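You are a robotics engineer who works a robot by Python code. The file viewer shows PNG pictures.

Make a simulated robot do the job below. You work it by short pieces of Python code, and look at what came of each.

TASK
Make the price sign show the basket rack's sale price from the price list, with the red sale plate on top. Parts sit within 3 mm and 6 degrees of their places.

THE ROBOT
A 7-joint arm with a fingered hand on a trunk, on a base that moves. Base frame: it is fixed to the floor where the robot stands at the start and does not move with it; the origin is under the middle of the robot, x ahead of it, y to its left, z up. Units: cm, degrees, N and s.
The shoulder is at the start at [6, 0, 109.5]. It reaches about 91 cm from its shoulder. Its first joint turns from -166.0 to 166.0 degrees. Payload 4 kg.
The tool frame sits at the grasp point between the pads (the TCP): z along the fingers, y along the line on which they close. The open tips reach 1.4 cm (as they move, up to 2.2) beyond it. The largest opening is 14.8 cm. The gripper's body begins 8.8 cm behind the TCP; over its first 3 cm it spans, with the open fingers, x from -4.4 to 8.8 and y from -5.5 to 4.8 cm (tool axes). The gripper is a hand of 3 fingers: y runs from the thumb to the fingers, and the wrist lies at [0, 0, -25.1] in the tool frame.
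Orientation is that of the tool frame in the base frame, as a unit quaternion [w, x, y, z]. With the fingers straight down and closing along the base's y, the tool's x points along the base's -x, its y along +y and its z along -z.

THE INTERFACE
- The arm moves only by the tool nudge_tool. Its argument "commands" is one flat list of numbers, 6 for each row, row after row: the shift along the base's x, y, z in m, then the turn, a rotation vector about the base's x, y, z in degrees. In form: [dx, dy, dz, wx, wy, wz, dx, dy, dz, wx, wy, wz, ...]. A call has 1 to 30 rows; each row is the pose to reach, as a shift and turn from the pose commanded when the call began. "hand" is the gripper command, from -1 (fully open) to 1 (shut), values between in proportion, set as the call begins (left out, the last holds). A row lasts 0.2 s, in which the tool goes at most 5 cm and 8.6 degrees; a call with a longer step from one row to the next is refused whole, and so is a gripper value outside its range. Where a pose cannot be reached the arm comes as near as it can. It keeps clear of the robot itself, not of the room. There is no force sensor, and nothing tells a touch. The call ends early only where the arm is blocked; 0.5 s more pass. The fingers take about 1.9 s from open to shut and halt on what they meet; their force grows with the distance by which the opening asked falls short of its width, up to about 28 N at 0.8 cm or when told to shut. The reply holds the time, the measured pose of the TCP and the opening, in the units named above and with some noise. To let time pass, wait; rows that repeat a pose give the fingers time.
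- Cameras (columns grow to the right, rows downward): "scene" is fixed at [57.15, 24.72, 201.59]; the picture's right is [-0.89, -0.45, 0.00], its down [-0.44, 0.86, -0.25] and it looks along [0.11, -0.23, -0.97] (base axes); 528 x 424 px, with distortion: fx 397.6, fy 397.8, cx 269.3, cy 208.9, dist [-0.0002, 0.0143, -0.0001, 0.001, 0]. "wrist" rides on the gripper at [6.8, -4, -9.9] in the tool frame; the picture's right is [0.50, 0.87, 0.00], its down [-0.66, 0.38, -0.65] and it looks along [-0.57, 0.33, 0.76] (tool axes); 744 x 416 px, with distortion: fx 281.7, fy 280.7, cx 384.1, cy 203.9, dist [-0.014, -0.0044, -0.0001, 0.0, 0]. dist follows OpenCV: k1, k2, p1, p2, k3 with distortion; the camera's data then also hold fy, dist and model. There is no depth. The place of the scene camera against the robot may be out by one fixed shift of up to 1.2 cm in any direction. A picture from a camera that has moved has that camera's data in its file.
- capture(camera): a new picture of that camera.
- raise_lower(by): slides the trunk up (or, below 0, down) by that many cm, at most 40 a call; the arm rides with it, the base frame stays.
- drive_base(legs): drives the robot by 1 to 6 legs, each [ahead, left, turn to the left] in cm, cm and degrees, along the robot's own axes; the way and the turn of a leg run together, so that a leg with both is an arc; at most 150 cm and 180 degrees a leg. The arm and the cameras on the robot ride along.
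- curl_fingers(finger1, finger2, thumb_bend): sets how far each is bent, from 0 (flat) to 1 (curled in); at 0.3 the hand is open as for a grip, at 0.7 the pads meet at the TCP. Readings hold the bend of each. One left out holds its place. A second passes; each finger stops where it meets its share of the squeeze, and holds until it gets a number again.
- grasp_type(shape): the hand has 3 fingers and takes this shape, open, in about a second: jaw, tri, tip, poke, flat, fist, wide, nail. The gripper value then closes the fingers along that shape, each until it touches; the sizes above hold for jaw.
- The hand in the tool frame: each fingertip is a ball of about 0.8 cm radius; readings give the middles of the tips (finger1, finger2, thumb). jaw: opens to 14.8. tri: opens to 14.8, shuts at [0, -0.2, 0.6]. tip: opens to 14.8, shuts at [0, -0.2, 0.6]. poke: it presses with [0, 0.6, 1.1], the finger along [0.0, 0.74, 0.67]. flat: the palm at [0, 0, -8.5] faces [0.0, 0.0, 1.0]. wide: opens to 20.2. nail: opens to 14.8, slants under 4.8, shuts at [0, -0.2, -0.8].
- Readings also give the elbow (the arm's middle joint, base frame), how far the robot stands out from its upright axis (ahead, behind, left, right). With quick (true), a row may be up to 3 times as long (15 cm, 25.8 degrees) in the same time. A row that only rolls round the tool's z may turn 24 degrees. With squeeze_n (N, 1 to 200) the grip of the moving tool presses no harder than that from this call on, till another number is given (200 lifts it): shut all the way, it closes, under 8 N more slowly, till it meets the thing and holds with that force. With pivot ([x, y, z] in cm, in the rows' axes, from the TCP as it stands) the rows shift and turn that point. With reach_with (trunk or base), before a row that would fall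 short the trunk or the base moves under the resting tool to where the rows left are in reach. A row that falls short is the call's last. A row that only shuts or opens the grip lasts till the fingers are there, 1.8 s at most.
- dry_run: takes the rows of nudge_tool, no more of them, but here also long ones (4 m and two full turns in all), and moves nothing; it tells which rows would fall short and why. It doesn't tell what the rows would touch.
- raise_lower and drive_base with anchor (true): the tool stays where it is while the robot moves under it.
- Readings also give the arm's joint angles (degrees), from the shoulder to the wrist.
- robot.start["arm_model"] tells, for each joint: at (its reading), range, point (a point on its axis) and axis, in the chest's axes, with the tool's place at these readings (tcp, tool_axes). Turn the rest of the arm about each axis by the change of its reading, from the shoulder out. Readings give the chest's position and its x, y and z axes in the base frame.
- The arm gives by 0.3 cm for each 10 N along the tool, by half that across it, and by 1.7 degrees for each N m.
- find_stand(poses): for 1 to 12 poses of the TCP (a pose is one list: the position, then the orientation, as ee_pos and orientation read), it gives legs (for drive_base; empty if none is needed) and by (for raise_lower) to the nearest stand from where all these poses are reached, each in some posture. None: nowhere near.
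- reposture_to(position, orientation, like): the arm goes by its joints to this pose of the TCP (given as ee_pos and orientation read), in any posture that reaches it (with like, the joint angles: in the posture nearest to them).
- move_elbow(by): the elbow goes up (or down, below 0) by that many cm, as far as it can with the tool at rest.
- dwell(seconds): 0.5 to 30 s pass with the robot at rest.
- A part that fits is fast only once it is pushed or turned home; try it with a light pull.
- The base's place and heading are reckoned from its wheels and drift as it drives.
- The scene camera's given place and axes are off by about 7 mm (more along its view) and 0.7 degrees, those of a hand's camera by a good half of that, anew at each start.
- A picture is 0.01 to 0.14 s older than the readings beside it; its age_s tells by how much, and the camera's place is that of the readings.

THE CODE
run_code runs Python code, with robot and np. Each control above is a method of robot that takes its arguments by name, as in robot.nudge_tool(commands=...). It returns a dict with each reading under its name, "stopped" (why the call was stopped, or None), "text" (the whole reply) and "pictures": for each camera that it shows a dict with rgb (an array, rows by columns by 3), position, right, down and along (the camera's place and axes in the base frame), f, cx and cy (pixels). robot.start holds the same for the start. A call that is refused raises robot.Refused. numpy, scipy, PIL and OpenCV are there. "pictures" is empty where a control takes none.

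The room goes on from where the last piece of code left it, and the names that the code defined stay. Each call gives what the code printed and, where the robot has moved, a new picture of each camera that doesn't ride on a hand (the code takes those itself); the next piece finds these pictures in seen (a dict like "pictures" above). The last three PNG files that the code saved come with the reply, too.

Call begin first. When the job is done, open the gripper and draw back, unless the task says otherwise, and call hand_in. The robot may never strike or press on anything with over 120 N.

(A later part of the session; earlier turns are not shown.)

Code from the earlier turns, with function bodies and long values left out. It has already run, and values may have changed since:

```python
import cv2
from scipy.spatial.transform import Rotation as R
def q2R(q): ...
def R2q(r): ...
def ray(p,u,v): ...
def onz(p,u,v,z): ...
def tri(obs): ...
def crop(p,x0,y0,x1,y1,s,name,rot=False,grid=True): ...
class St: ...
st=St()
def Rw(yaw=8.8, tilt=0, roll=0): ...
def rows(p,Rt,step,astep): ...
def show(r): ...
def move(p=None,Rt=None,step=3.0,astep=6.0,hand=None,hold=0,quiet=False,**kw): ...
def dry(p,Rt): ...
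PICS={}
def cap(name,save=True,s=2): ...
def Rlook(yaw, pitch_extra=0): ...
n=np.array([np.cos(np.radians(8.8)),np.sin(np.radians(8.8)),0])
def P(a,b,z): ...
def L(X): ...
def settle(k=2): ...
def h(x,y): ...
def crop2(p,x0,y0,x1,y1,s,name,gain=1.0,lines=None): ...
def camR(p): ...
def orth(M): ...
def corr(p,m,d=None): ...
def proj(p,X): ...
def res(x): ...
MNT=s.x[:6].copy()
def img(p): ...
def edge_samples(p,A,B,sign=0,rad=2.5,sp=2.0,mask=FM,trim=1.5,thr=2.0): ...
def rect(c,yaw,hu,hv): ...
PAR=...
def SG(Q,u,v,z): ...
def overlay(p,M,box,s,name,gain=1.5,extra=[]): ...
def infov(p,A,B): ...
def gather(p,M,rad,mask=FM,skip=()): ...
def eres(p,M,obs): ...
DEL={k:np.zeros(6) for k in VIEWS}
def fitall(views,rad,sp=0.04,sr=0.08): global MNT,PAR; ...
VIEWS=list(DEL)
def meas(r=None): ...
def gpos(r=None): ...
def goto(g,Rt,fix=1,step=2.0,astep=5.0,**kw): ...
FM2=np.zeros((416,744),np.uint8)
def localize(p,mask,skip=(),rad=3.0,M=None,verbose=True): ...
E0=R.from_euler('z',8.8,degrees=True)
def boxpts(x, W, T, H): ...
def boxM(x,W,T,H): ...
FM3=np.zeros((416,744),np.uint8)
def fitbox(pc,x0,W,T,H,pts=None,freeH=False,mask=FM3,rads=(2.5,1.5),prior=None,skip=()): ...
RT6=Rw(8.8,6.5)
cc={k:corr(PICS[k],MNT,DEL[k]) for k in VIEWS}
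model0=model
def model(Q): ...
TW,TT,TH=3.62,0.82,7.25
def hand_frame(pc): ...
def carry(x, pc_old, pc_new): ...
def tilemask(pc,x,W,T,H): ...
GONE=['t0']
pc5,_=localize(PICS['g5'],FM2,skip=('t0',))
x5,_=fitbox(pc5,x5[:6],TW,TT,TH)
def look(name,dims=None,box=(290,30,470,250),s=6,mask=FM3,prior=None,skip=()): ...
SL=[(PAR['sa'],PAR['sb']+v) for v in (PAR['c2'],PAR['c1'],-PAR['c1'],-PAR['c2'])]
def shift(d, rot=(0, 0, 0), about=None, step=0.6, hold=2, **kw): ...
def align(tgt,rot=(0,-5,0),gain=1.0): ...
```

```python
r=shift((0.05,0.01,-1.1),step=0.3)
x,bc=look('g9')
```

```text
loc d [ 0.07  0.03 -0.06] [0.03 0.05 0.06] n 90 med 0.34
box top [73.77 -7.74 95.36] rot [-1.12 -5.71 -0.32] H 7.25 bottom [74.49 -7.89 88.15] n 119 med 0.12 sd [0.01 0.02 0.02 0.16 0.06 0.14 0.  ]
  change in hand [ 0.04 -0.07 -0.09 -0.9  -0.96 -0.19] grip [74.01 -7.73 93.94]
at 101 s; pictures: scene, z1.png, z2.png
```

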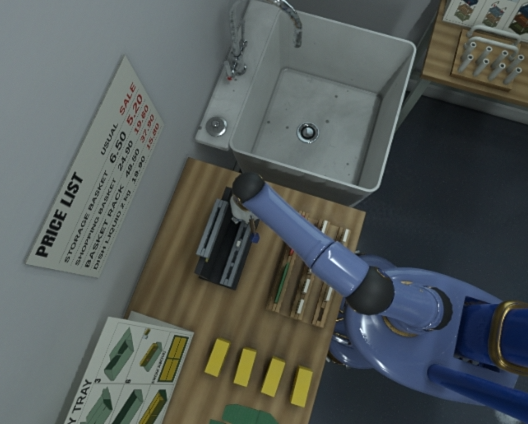

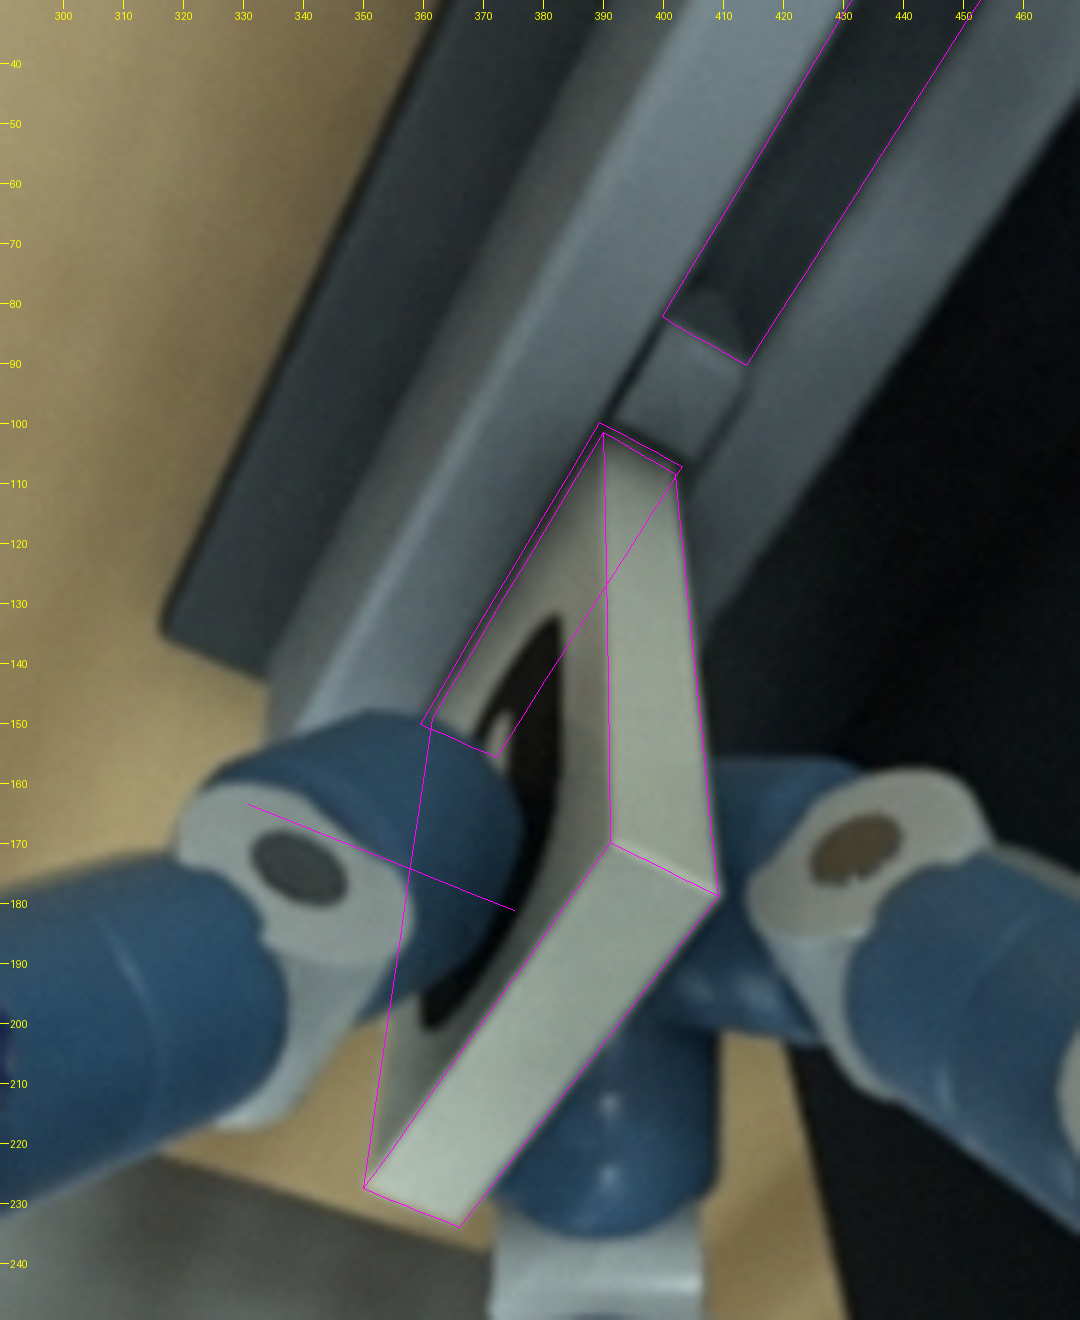

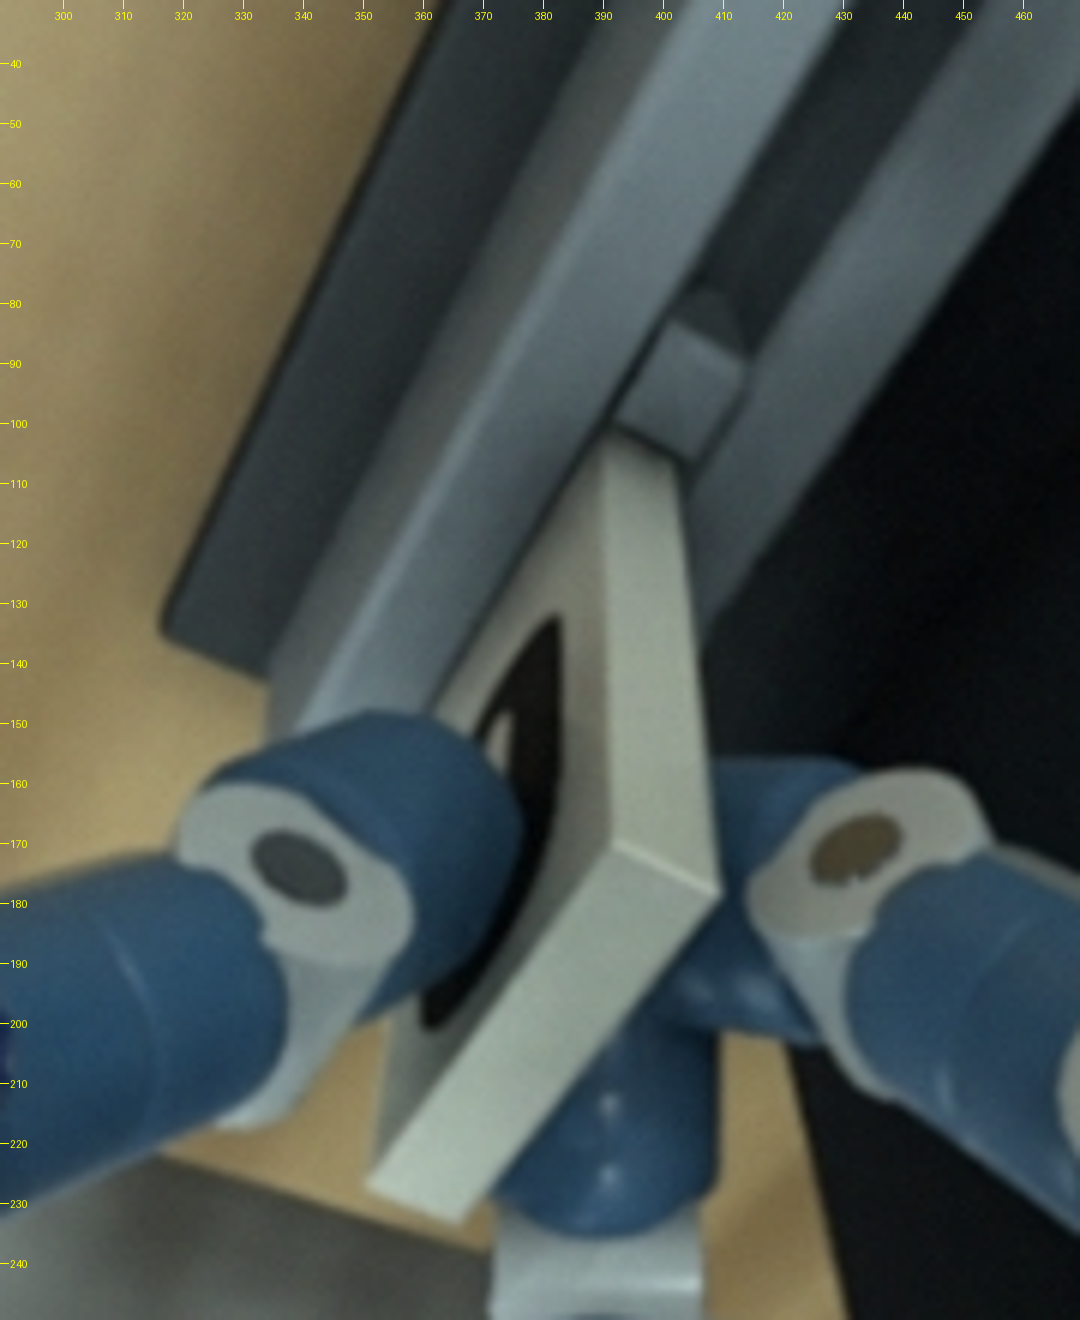

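```python
st.box=(carry(x5*0+st.box[0],st.box[1],st.box[1]),st.box[1])
BSK=('xbFLbBL','xbFLbFR')
FM4=FM3.copy(); FM4[:118]=1
r=shift((0.08,0.04,-0.7),(0,-2.5,0),gpos(),step=0.2); show(r)
x,bc=look('g10',mask=FM4,skip=BSK)
r=shift((0.03,0,-0.6),step=0.2); show(r)
x,bc=look('g11',mask=FM4,skip=BSK)
```

```text
pos [74.73  3.77 93.75] err [ 0.28 -0.07 -0.05] rerr [-0.3   0.05 -0.24] open 0.69 stop None t 102.3
loc d [ 0.02  0.04 -0.04] [ 0.05  0.08 -0.07] n 87 med 0.43
box top [73.86 -7.67 94.65] rot [-0.64 -4.74 -0.06] H 7.25 bottom [74.46 -7.75 87.43] n 90 med 0.09 sd [0.02 0.03 0.04 0.36 0.31 0.2  0.  ]
  change in hand [0.08 0.04 0.07 0.63 3.39 0.22] grip [74.1  -7.71 93.11]
pos [74.75  3.75 93.5 ] err [ 0.27 -0.09  0.3 ] rerr [-0.3   0.04 -0.16] open 0.69 stop None t 103.5
loc d [ 0.08  0.06 -0.05] [0.09 0.02 0.03] n 88 med 0.46
box top [73.97 -7.71 94.33] rot [ 0.18 -3.42  0.01] H 7.25 bottom [74.41 -7.69 87.1 ] n 91 med 0.08 sd [0.02 0.03 0.04 0.35 0.31 0.21 0.  ]
  change in hand [ 0.08 -0.    0.09  0.86  1.39  0.09] grip [74.12 -7.74 92.86]
at 104 s; pictures: scene, z1.png, z2.png
```

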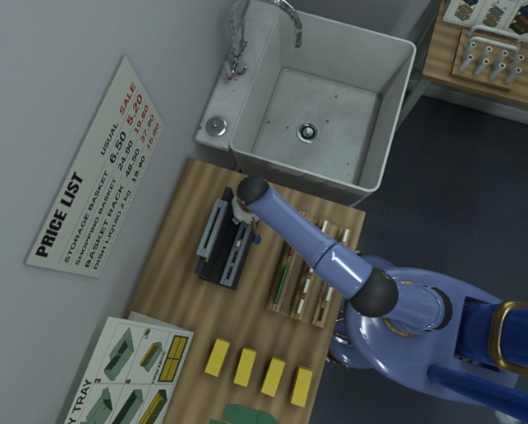

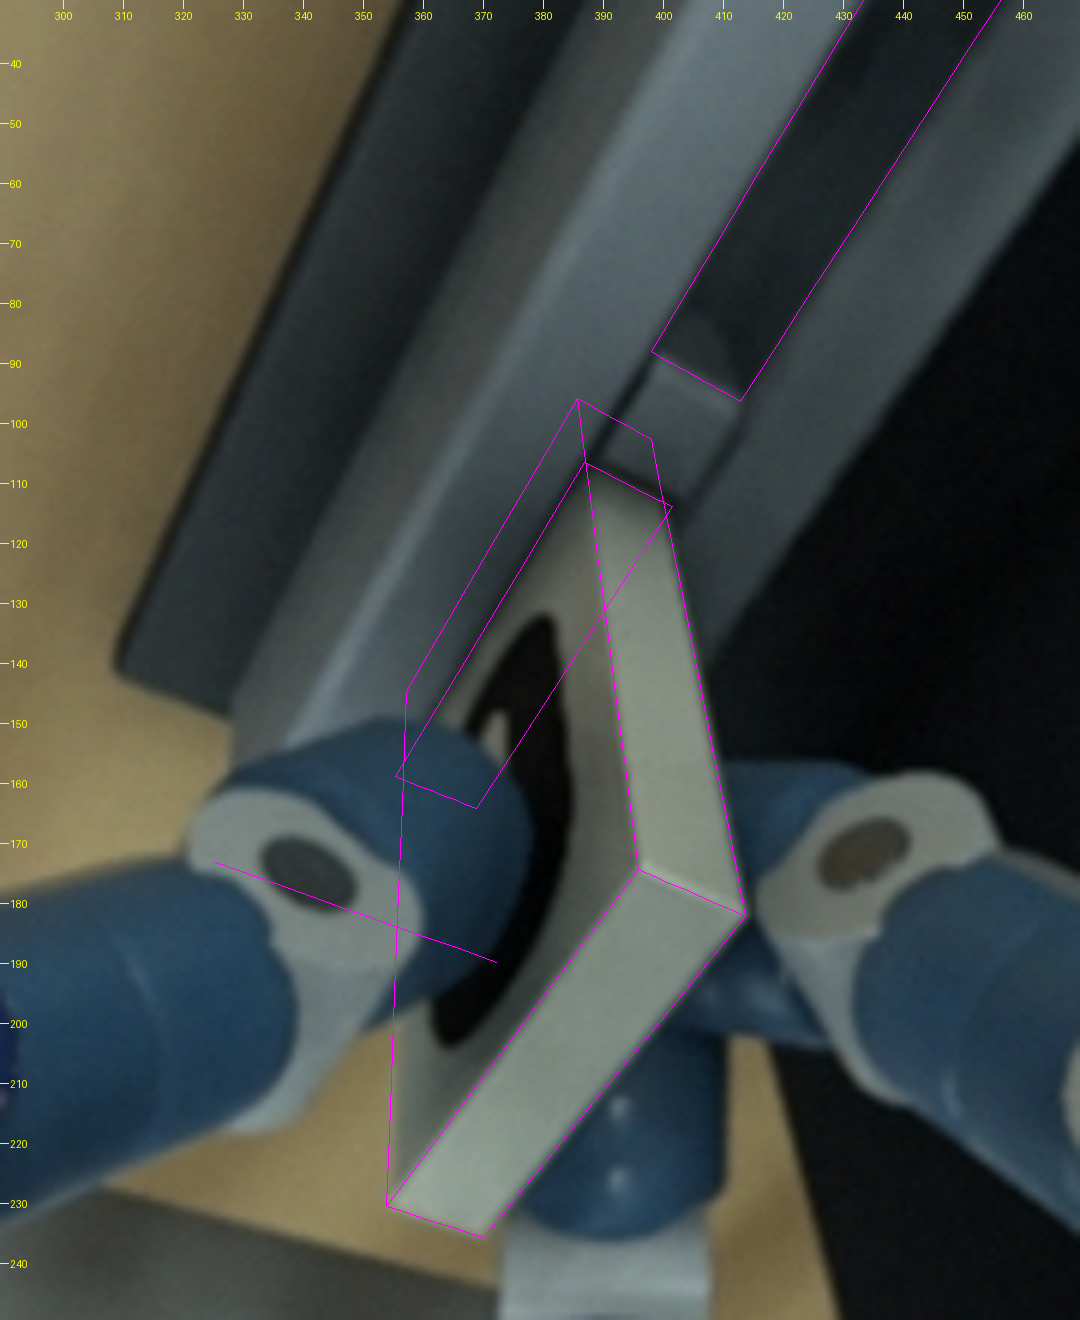

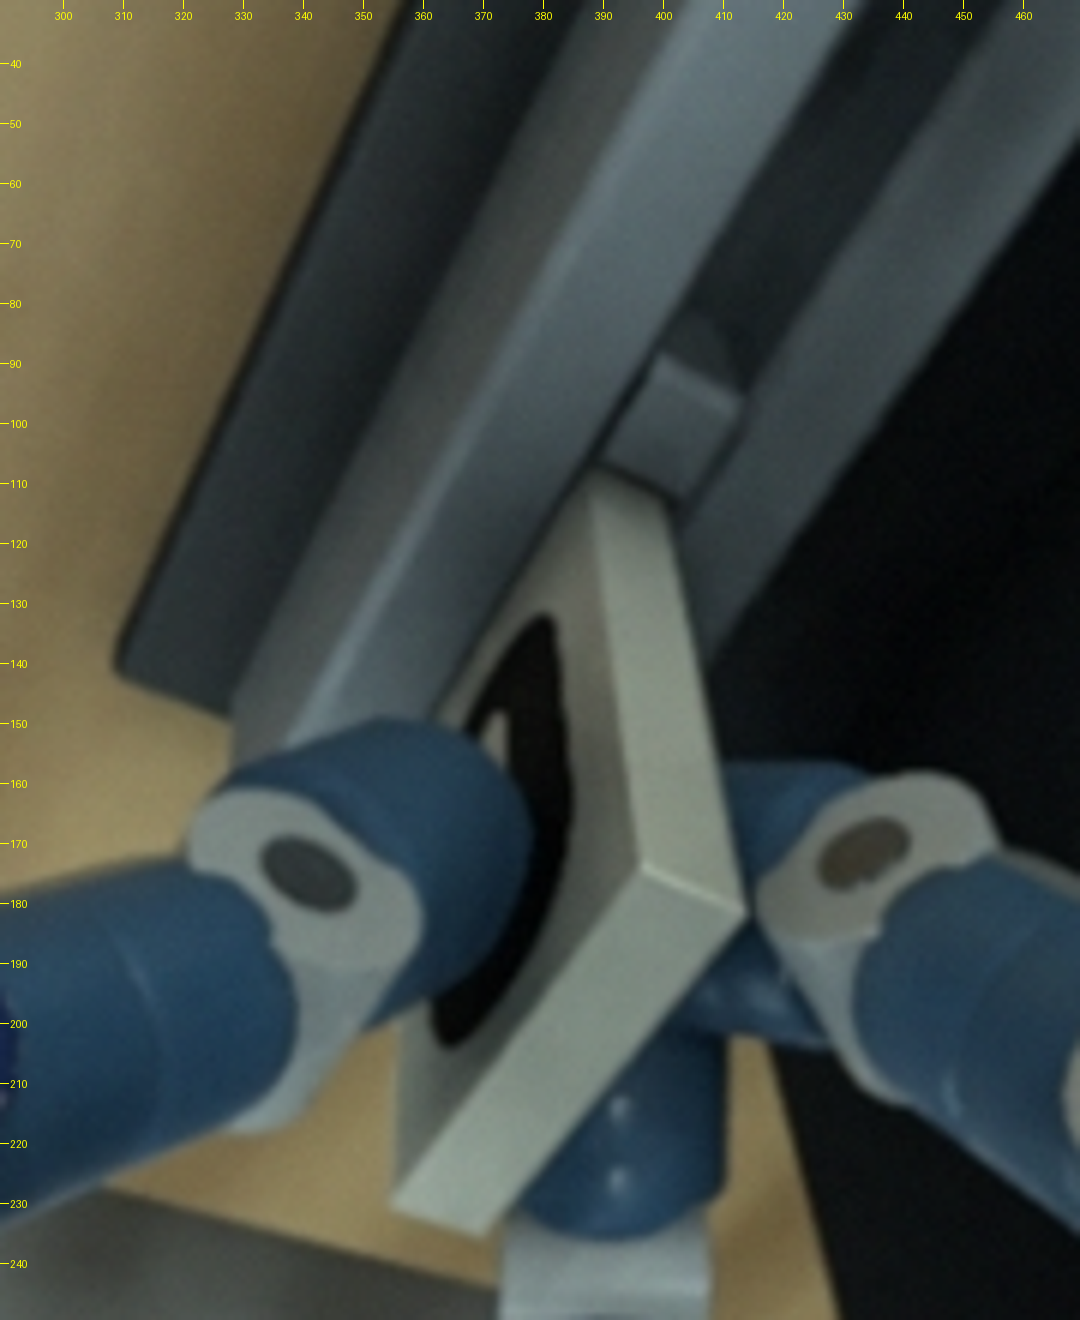

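```python
def ona(p,u,v,a):
    o,d=ray(p,u,v); return L(o+d*(a-o@n)/(d@n))
ce=corr(PICS['e1'],MNT,DEL['e1'])
print('rail seam',ona(ce,330,91.7,72.63),'rail bottom',ona(ce,330,80.5,72.63),'holder seam',ona(ce,393,258,78.77),ona(ce,393,251,78.77))
r=shift((0.28,0.03,0.2),(0,-1.5,0),gpos(),step=0.15); show(r)
x,bc=look('g12',mask=FM4,skip=BSK)
r=shift((0.0,0,-0.3),step=0.15); show(r)
x,bc=look('g13',mask=FM4,skip=BSK)
```

```text
rail seam [72.63 -5.5  87.11] rail bottom [72.63 -5.59 85.73] holder seam [ 78.77   0.7  102.5 ] [ 78.77   0.71 101.79]
pos [74.87  3.82 93.52] err [ 0.13 -0.09  0.11] rerr [-0.27  0.25 -0.15] open 0.69 stop None t 104.6
loc d [ 0.12  0.04 -0.1 ] [0.02 0.05 0.02] n 86 med 0.45
box top [74.2  -7.6  94.39] rot [-0.54 -1.73  0.11] H 7.25 bottom [74.42 -7.67 87.14] n 91 med 0.1 sd [0.02 0.03 0.04 0.35 0.35 0.22 0.  ]
  change in hand [ 0.08  0.02 -0.03 -0.75  3.03  0.07] grip [74.26 -7.68 92.87]
pos [74.92  3.82 93.35] err [ 0.18 -0.09  0.24] rerr [-0.25  0.08 -0.23] open 0.69 stop None t 105.5
loc d [ 0.08  0.04 -0.11] [0.03 0.05 0.1 ] n 86 med 0.42
box top [74.24 -7.65 94.38] rot [ 0.14 -1.2   0.06] H 7.25 bottom [74.4  -7.63 87.13] n 92 med 0.13 sd [0.02 0.03 0.04 0.34 0.35 0.22 0.  ]
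  change in hand [ 0.02 -0.03  0.06  0.79  0.63 -0.01] grip [74.31 -7.69 92.7 ]
at 106 s; pictures: scene, z1.png, z2.png
```

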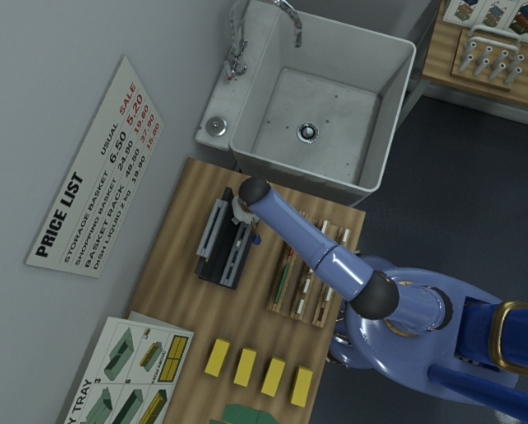

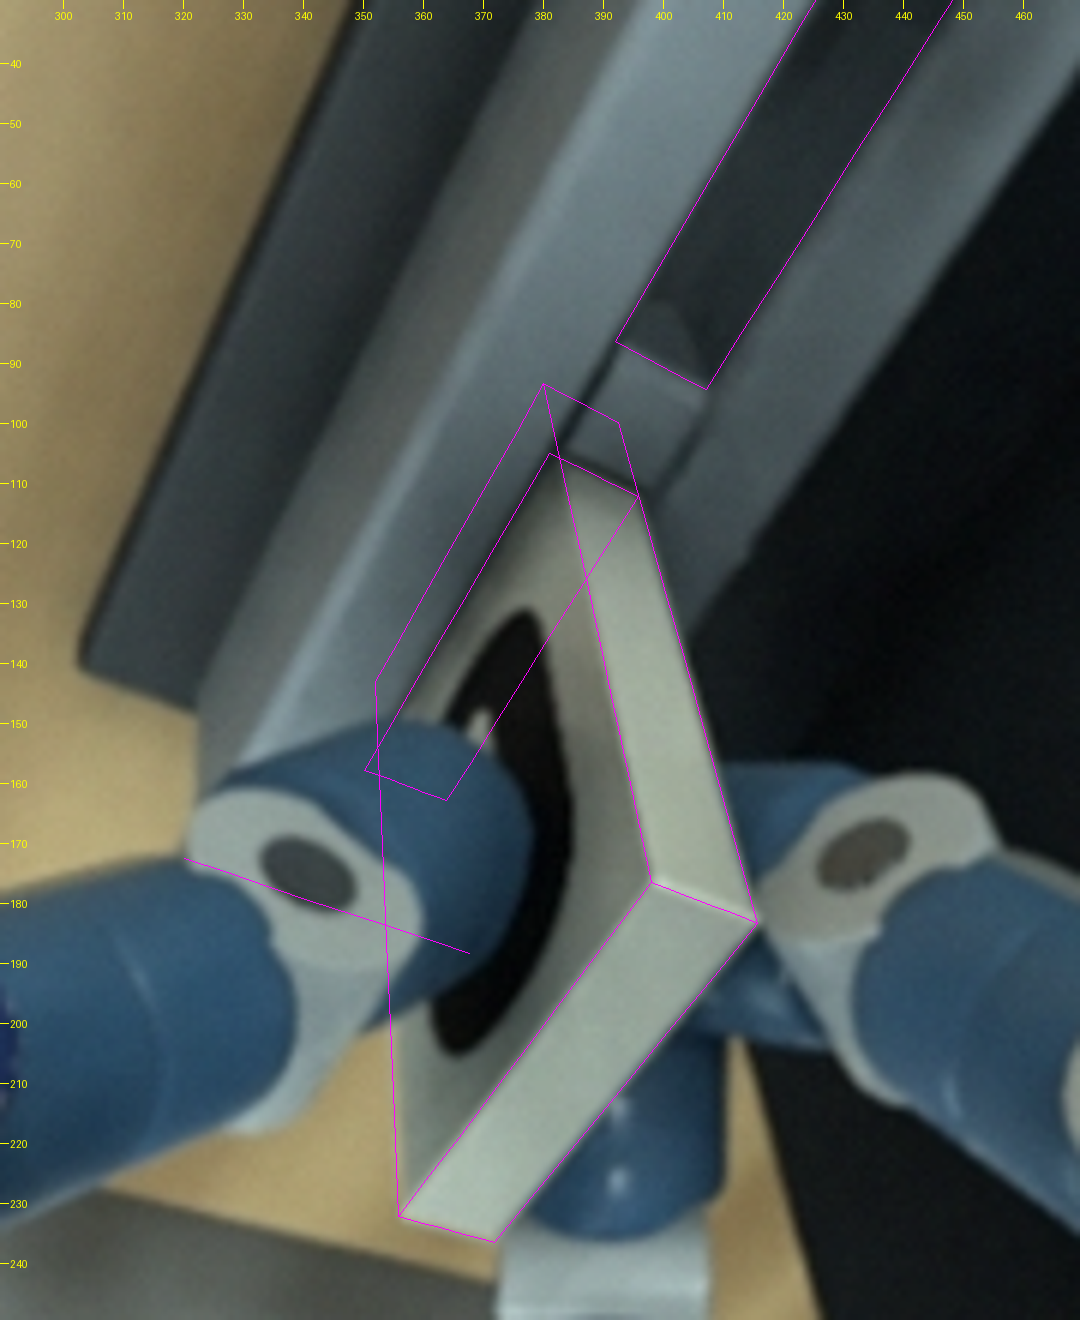

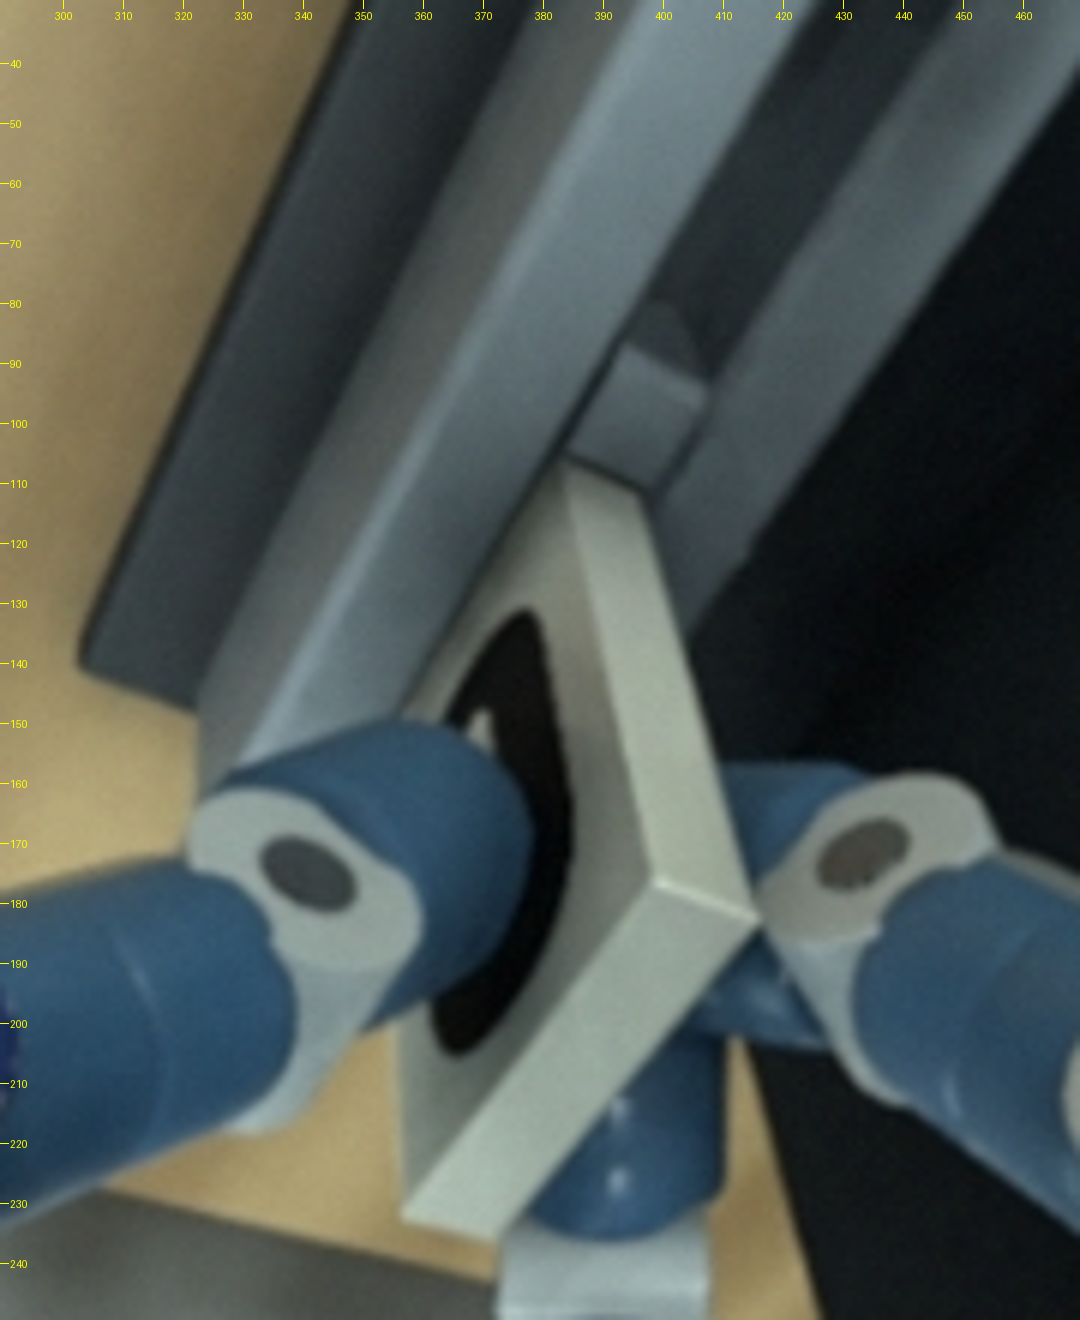

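```python
r=shift((0.05,0,0.25),step=0.15)
r=move(hand=0.55,hold=3); print(r['fingertips'])
r=shift((-0.2,0,3.2),step=0.6)
p=cap('g14',save=False); pc,d=localize(p,FM2,skip=tuple(GONE))
x,bc=fitbox(pc,[74.27,-7.64,94.36,0,0,0],TW,TT,TH,mask=FM2,skip=BSK)
crop2(p,280,20,500,240,5,'z1.png',1.6)
r=goto((70,-7.65,103),RT6,fix=0,step=1.5)
RG=Rw(8.8,3)
r=goto((PAR['a9']+0.1,PAR['b9'],102),RG,fix=0,step=2.5,hand=0.45)
r=goto((PAR['a9']+0.1,PAR['b9'],96.7),RG,fix=1,step=1.5)
p=cap('h1',save=False); pc,d=localize(p,FM2,skip=tuple(GONE))
overlay(pc,{k:v for k,v in model(PAR).items() if infov(pc,v[0],v[1])},(0,0,744,416),2,'z2.png',1.3)
```

```text
pos [75.08  4.02 93.34] err [ 0.29  0.1  -0.02] rerr [-0.25  0.08 -0.23] open 3.31 stop None t 108.4
[[2.07, 1.33, 0.7], [-2.09, 1.22, 0.61], [0.06, -2.49, 0.61]]
loc d [-0.06 -0.08 -0.06] [ 0.07 -0.09  0.08] n 104 med 0.29
box top [74.2  -7.49 94.69] rot [ 0.38  0.59 -0.74] H 7.25 bottom [74.12 -7.45 87.44] n 47 med 0.13 sd [0.08 0.07 0.2  1.11 1.18 0.51 0.  ]
grip [ 69.92  -7.75 102.88] want [ 70.    -7.65 103.  ] rerr [-0.23 -0.1  -0.36] off [-0.32  0.01 -0.07] open 3.31 
grip [ 52.74 -10.38 101.94] want [ 52.92 -10.41 102.  ] rerr [-0.07  0.07 -0.28] off [-0.32  0.01 -0.07] open 4.08 
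grip [ 53.05 -10.45  96.65] want [ 52.92 -10.41  96.7 ] rerr [-0.39 -0.12  0.2 ] off [-0.01  0.02  0.04] open 4.08 
loc d [ 0.    0.12 -0.  ] [-0.09 -0.03  0.02] n 256 med 0.2
at 116 s; pictures: scene, z1.png, z2.png
```

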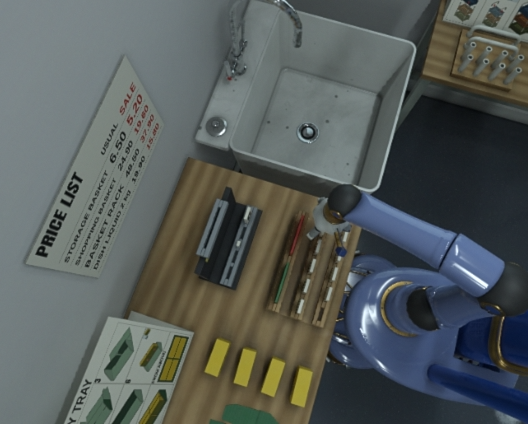

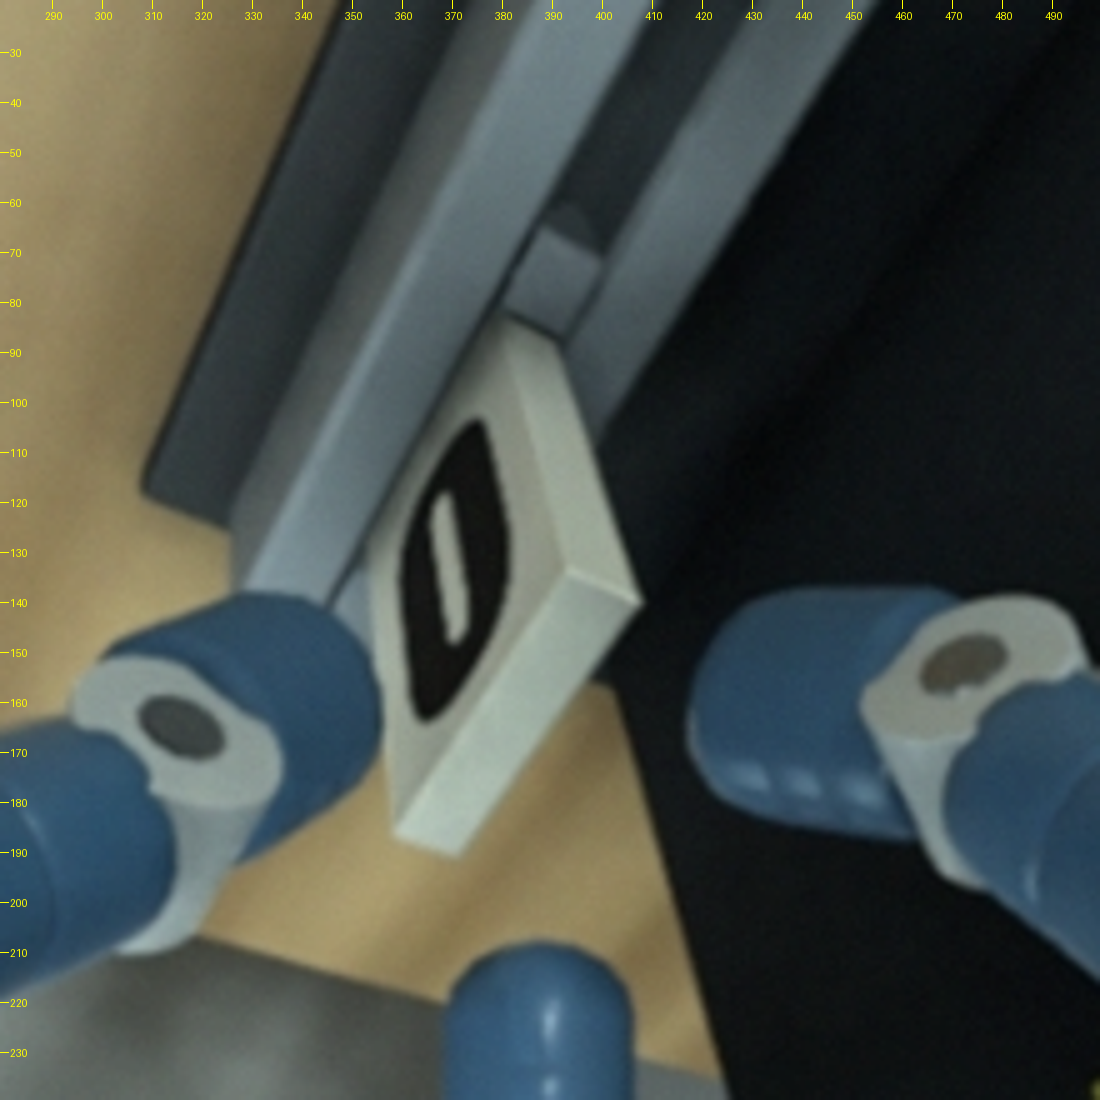

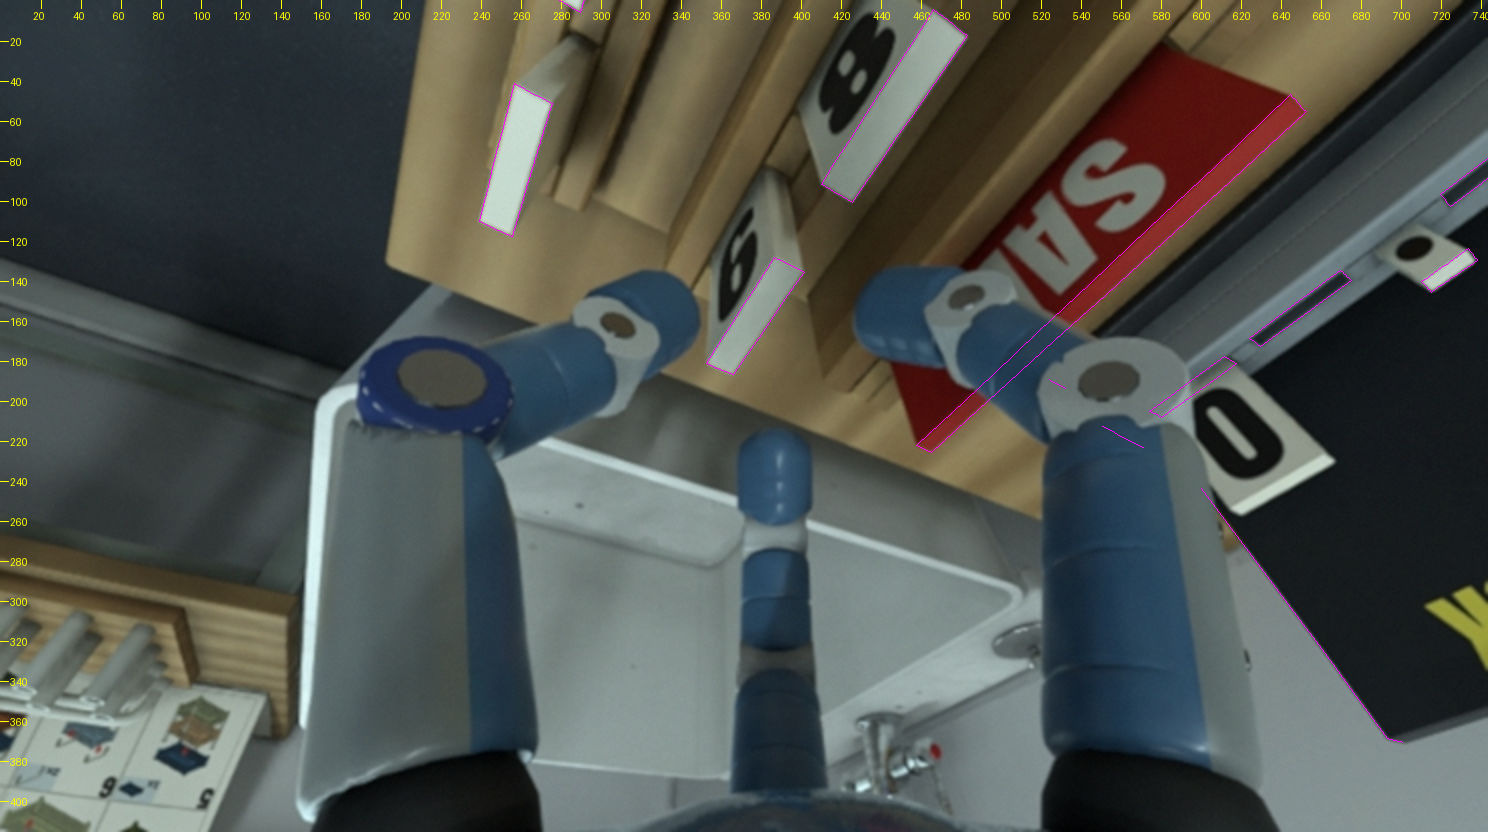

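```python
def pick(i,bcorr=0.0):
    zt=PAR['z1'] if i<5 else PAR['z2']; a,b=PAR[f'a{i}'],PAR[f'b{i}']
    r=goto((a+0.15,b+bcorr,zt-1.35),RG,step=1.0)
    r=move(hand=0.68,hold=1,quiet=True,squeeze_n=10)
    r=move(hand=1.0,hold=4,squeeze_n=10,quiet=True)
    print(r['fingertips'],r['opening'],gpos())
    GONE.append(f't{i}')
    p=cap(f'pk{i}',save=False); pc,d=localize(p,FM2,skip=tuple(GONE))
    x,bc=fitbox(pc,[a,b,zt,0,-1,0],TW,TT,TH,mask=FM4,skip=BSK,rads=(4,2.5,1.5)); st.box=(x,pc)
    r=shift((0.05,0,1.8),step=0.5,hold=0)
    r=shift((0,0,2.7),step=0.8); print(r['fingertips'],r['opening'])
    return look(f'up{i}')
x,bc=pick(9,-0.1)
```

```text
grip [ 52.96 -10.47  93.35] want [ 52.97 -10.51  93.48] rerr [ 0.01  0.16 -0.36] off [-0.18  0.18 -0.01] open 4.08 
[[0.67, 0.61, 0.44], [-0.52, 0.62, 0.46], [-0.07, -1.3, 0.58]] 0.66 [ 52.93 -10.47  93.35]
loc d [ 0.06  0.01 -0.05] [-0.15 -0.05 -0.05] n 252 med 0.24
box top [ 52.91 -10.36  94.9 ] rot [-1.61 -0.18 -0.17] H 7.25 bottom [ 52.93 -10.56  87.65] n 91 med 0.07 sd [0.02 0.03 0.04 0.4  0.39 0.2  0.  ]
[[0.76, 0.51, 0.34], [-0.7, 0.36, 0.46], [0.07, -1.37, 0.67]] 0.64
loc d [-0.01  0.04 -0.04] [-0.05 -0.05 -0.  ] n 232 med 0.2
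box top [ 53.01 -10.31  99.51] rot [-1.36 -2.71  0.67] H 7.25 bottom [ 53.35 -10.48  92.27] n 34 med 0.42 sd [0.02 0.03 0.04 0.19 0.18 0.4  0.  ]
  change in hand [-0.11  0.05  0.05  0.1  -2.48  0.83] grip [ 53.03 -10.36  97.92]
at 123 s; pictures: scene, z1.png, z2.png
```

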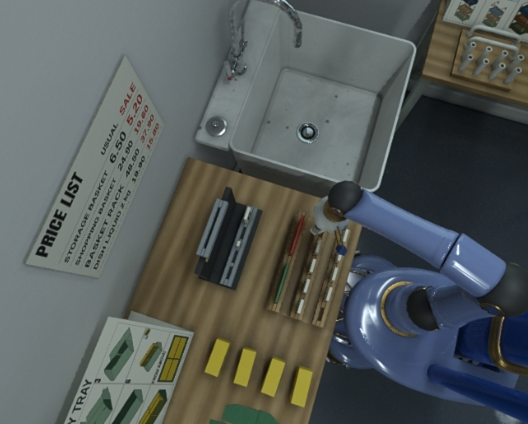

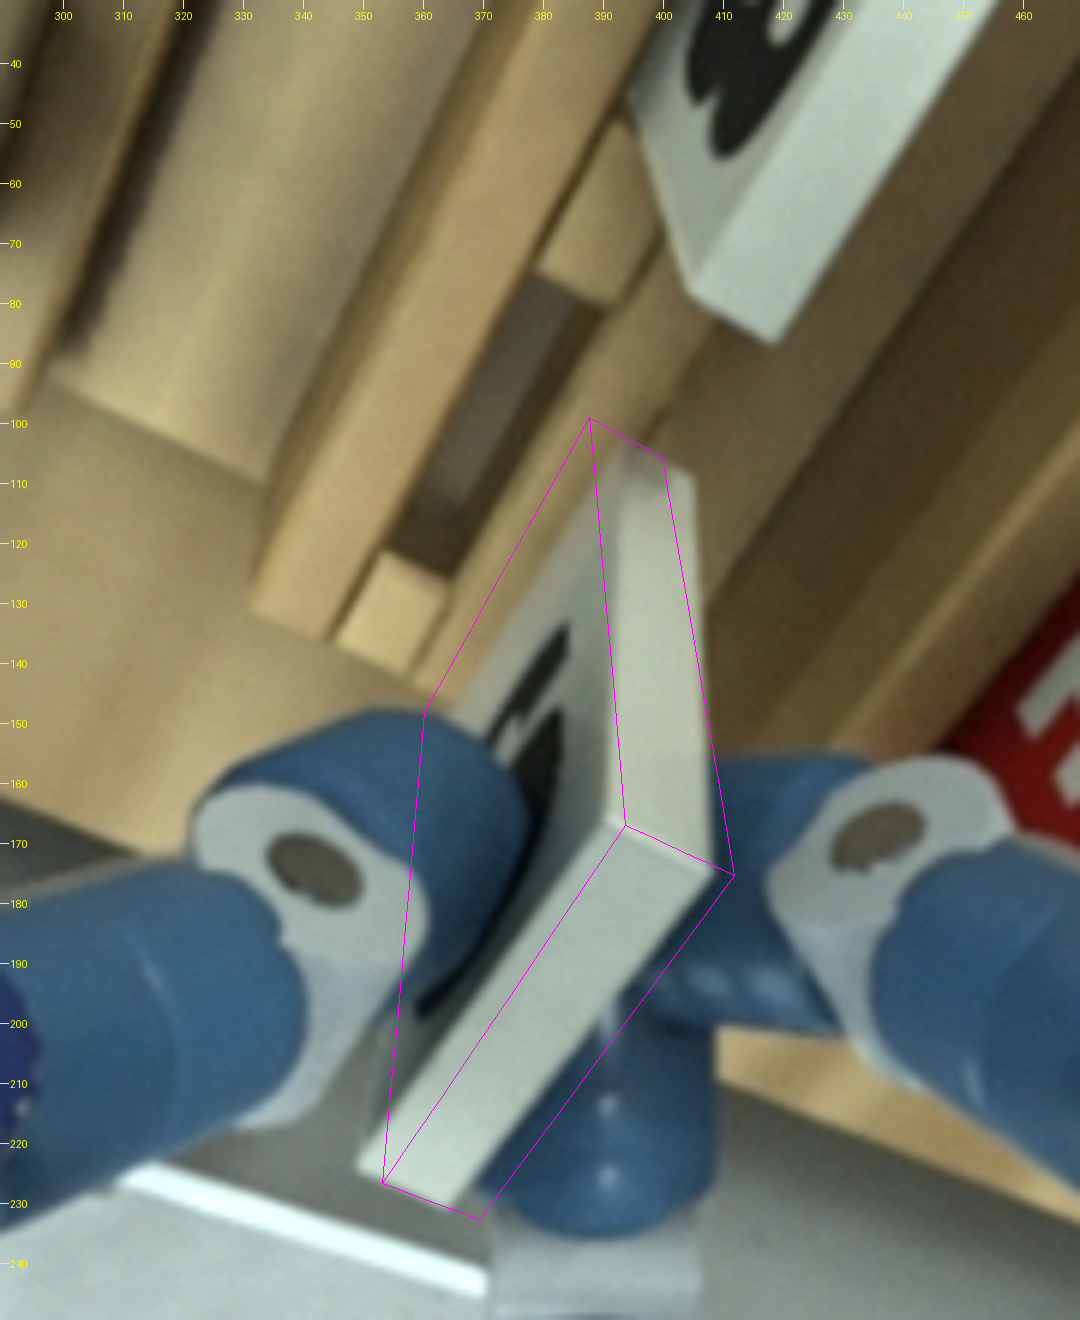

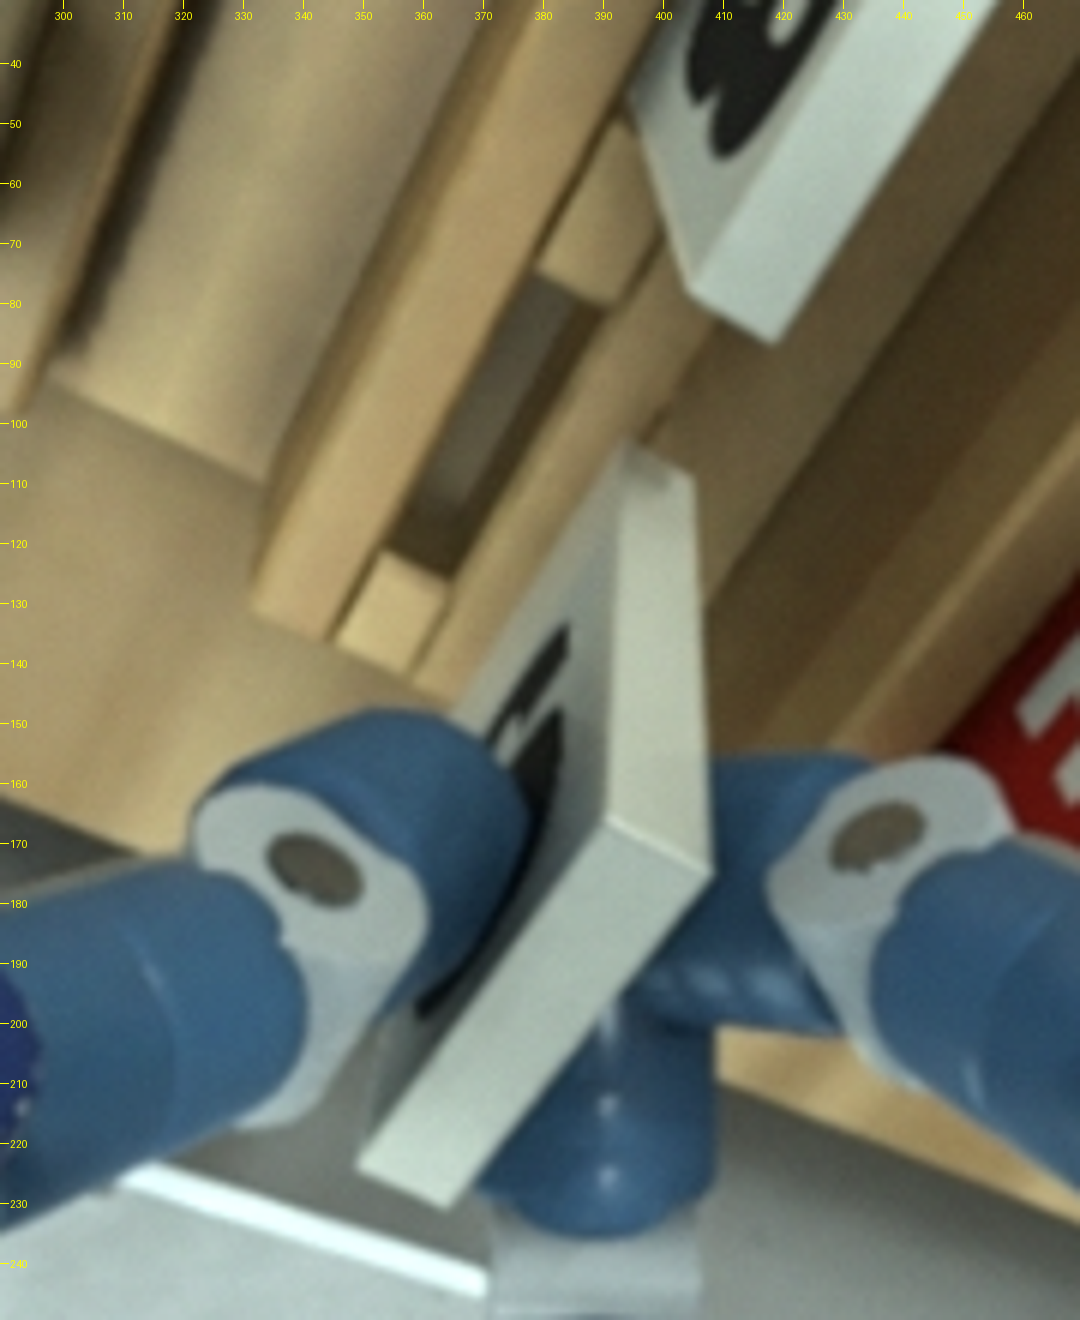

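```python
def pitched(x,deg,depth=1.5):
    Rm=R.from_rotvec(x[3:6],degrees=True); g=x[:3]+Rm.apply([0,0,-depth]); R2=R.from_rotvec([0,deg,0],degrees=True)*Rm
    return np.r_[g-R2.apply([0,0,-depth]),R2.as_rotvec(degrees=True)]
import io,contextlib
def score(pc,x,W,T,H,mask,skip):
    M=boxM(x,W,T,H); ob=gather(pc,M,1.5,mask,skip); return int((np.abs(eres(pc,M,ob))<0.45).sum())
def fitmulti(pc,x0,W,T,H,mask=FM3,skip=(),prior=None,degs=(0,-3,-6,-9,3,6)):
    best=None
    for dg in degs:
        buf=io.StringIO()
        with contextlib.redirect_stdout(buf):
            x,bc=fitbox(pc,pitched(x0[:6],dg),W,T,H,mask=mask,prior=prior or [0.15,0.15,0.15,2,5,2,0.001],skip=skip,rads=(3.5,2.5,1.5))
        sc=score(pc,x,W,T,H,mask,skip)
        if best is None or sc>best[0]+3: best=(sc,x,bc,buf.getvalue())
    print(best[3].strip(),'score',best[0]); return best[1],best[2]
def look(name,dims=None,box=(290,30,470,250),s=5,mask=FM3,prior=None,skip=(),degs=(0,-3,-6,3),p=None):
    W,T,H=dims or (TW,TT,TH)
    p=p or cap(name,save=False); pc=corr(p,MNT); x0=carry(st.box[0],st.box[1],pc)
    pc,d=localize(p,tilemask(pc,x0,W,T,H),skip=tuple(GONE))
    x0=carry(st.box[0],st.box[1],pc)
    x,bc=fitmulti(pc,x0,W,T,H,mask=mask,prior=prior,skip=skip,degs=degs)
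    ht=(E0.inv()*meas()[1]*Rw(0).inv()).as_rotvec(degrees=True)
    print('  change in hand',x[:6]-x0,'grip',gpos(),'hand rot',ht)
    st.box=(x,pc); st.bc=bc
    MM={k:v for k,v in model(PAR).items() if k.startswith(('slot','rail','tslot','hold.')) and infov(pc,v[0],v[1])}; MM.update(boxM(x,W,T,H))
    overlay(pc,MM,box,s,'z1.png',1.6); crop2(p,*box,s,'z2.png',1.6)
    return x,bc
x,bc=look('up9b')
r=goto((53,-10.4,104),RG,fix=0,step=2)
r=goto((68,-2.85,104),RG,fix=0,step=2.5)
r=goto((73.3,-2.85,100),RG,fix=0,step=1.5)
r=goto((73.4,-2.85,96.6),RG,fix=0,step=1.5)
x,bc=look('h2')
```

```text
loc d [-0.01  0.04 -0.04] [-0.04 -0.04 -0.  ] n 230 med 0.18
box top [ 52.85 -10.43  99.4 ] rot [-0.63 -6.73 -1.15] H 7.25 bottom [ 53.7  -10.51  92.2 ] n 109 med 0.09 sd [0.01 0.02 0.02 0.12 0.06 0.13 0.  ] score 105
  change in hand [-0.15 -0.11 -0.11  0.72 -4.02 -1.81] grip [ 53.03 -10.36  97.92] hand rot [ 0.02 -2.85 -0.36]
grip [ 53.18 -10.35 103.94] want [ 53.  -10.4 104. ] rerr [ 0.01  0.16 -0.36] off [-0.18  0.18 -0.01] open 0.62 
grip [ 67.99  -3.07 104.  ] want [ 68.    -2.85 104.  ] rerr [ 0.18  0.01 -0.36] off [-0.18  0.18 -0.01] open 0.64 
grip [ 73.39  -2.98 100.05] want [ 73.3   -2.85 100.  ] rerr [ 0.18  0.01 -0.36] off [-0.18  0.18 -0.01] open 0.65 
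grip [73.42 -2.78 96.51] want [73.4  -2.85 96.6 ] rerr [ 0.18  0.01 -0.36] off [-0.18  0.18 -0.01] open 0.65 
loc d [ 0.04 -0.12 -0.  ] [-0.01  0.12 -0.09] n 103 med 0.3
box top [73.17 -2.7  97.95] rot [-0.55 -7.94 -0.08] H 7.25 bottom [74.17 -2.77 90.77] n 110 med 0.1 sd [0.01 0.02 0.03 0.12 0.06 0.13 0.  ] score 103
  change in hand [ 0.03  0.01  0.01 -0.12 -1.06  1.13] grip [73.42 -2.78 96.51] hand rot [ 0.17 -3.02 -0.36]
at 129 s; pictures: scene, z1.png, z2.png
```

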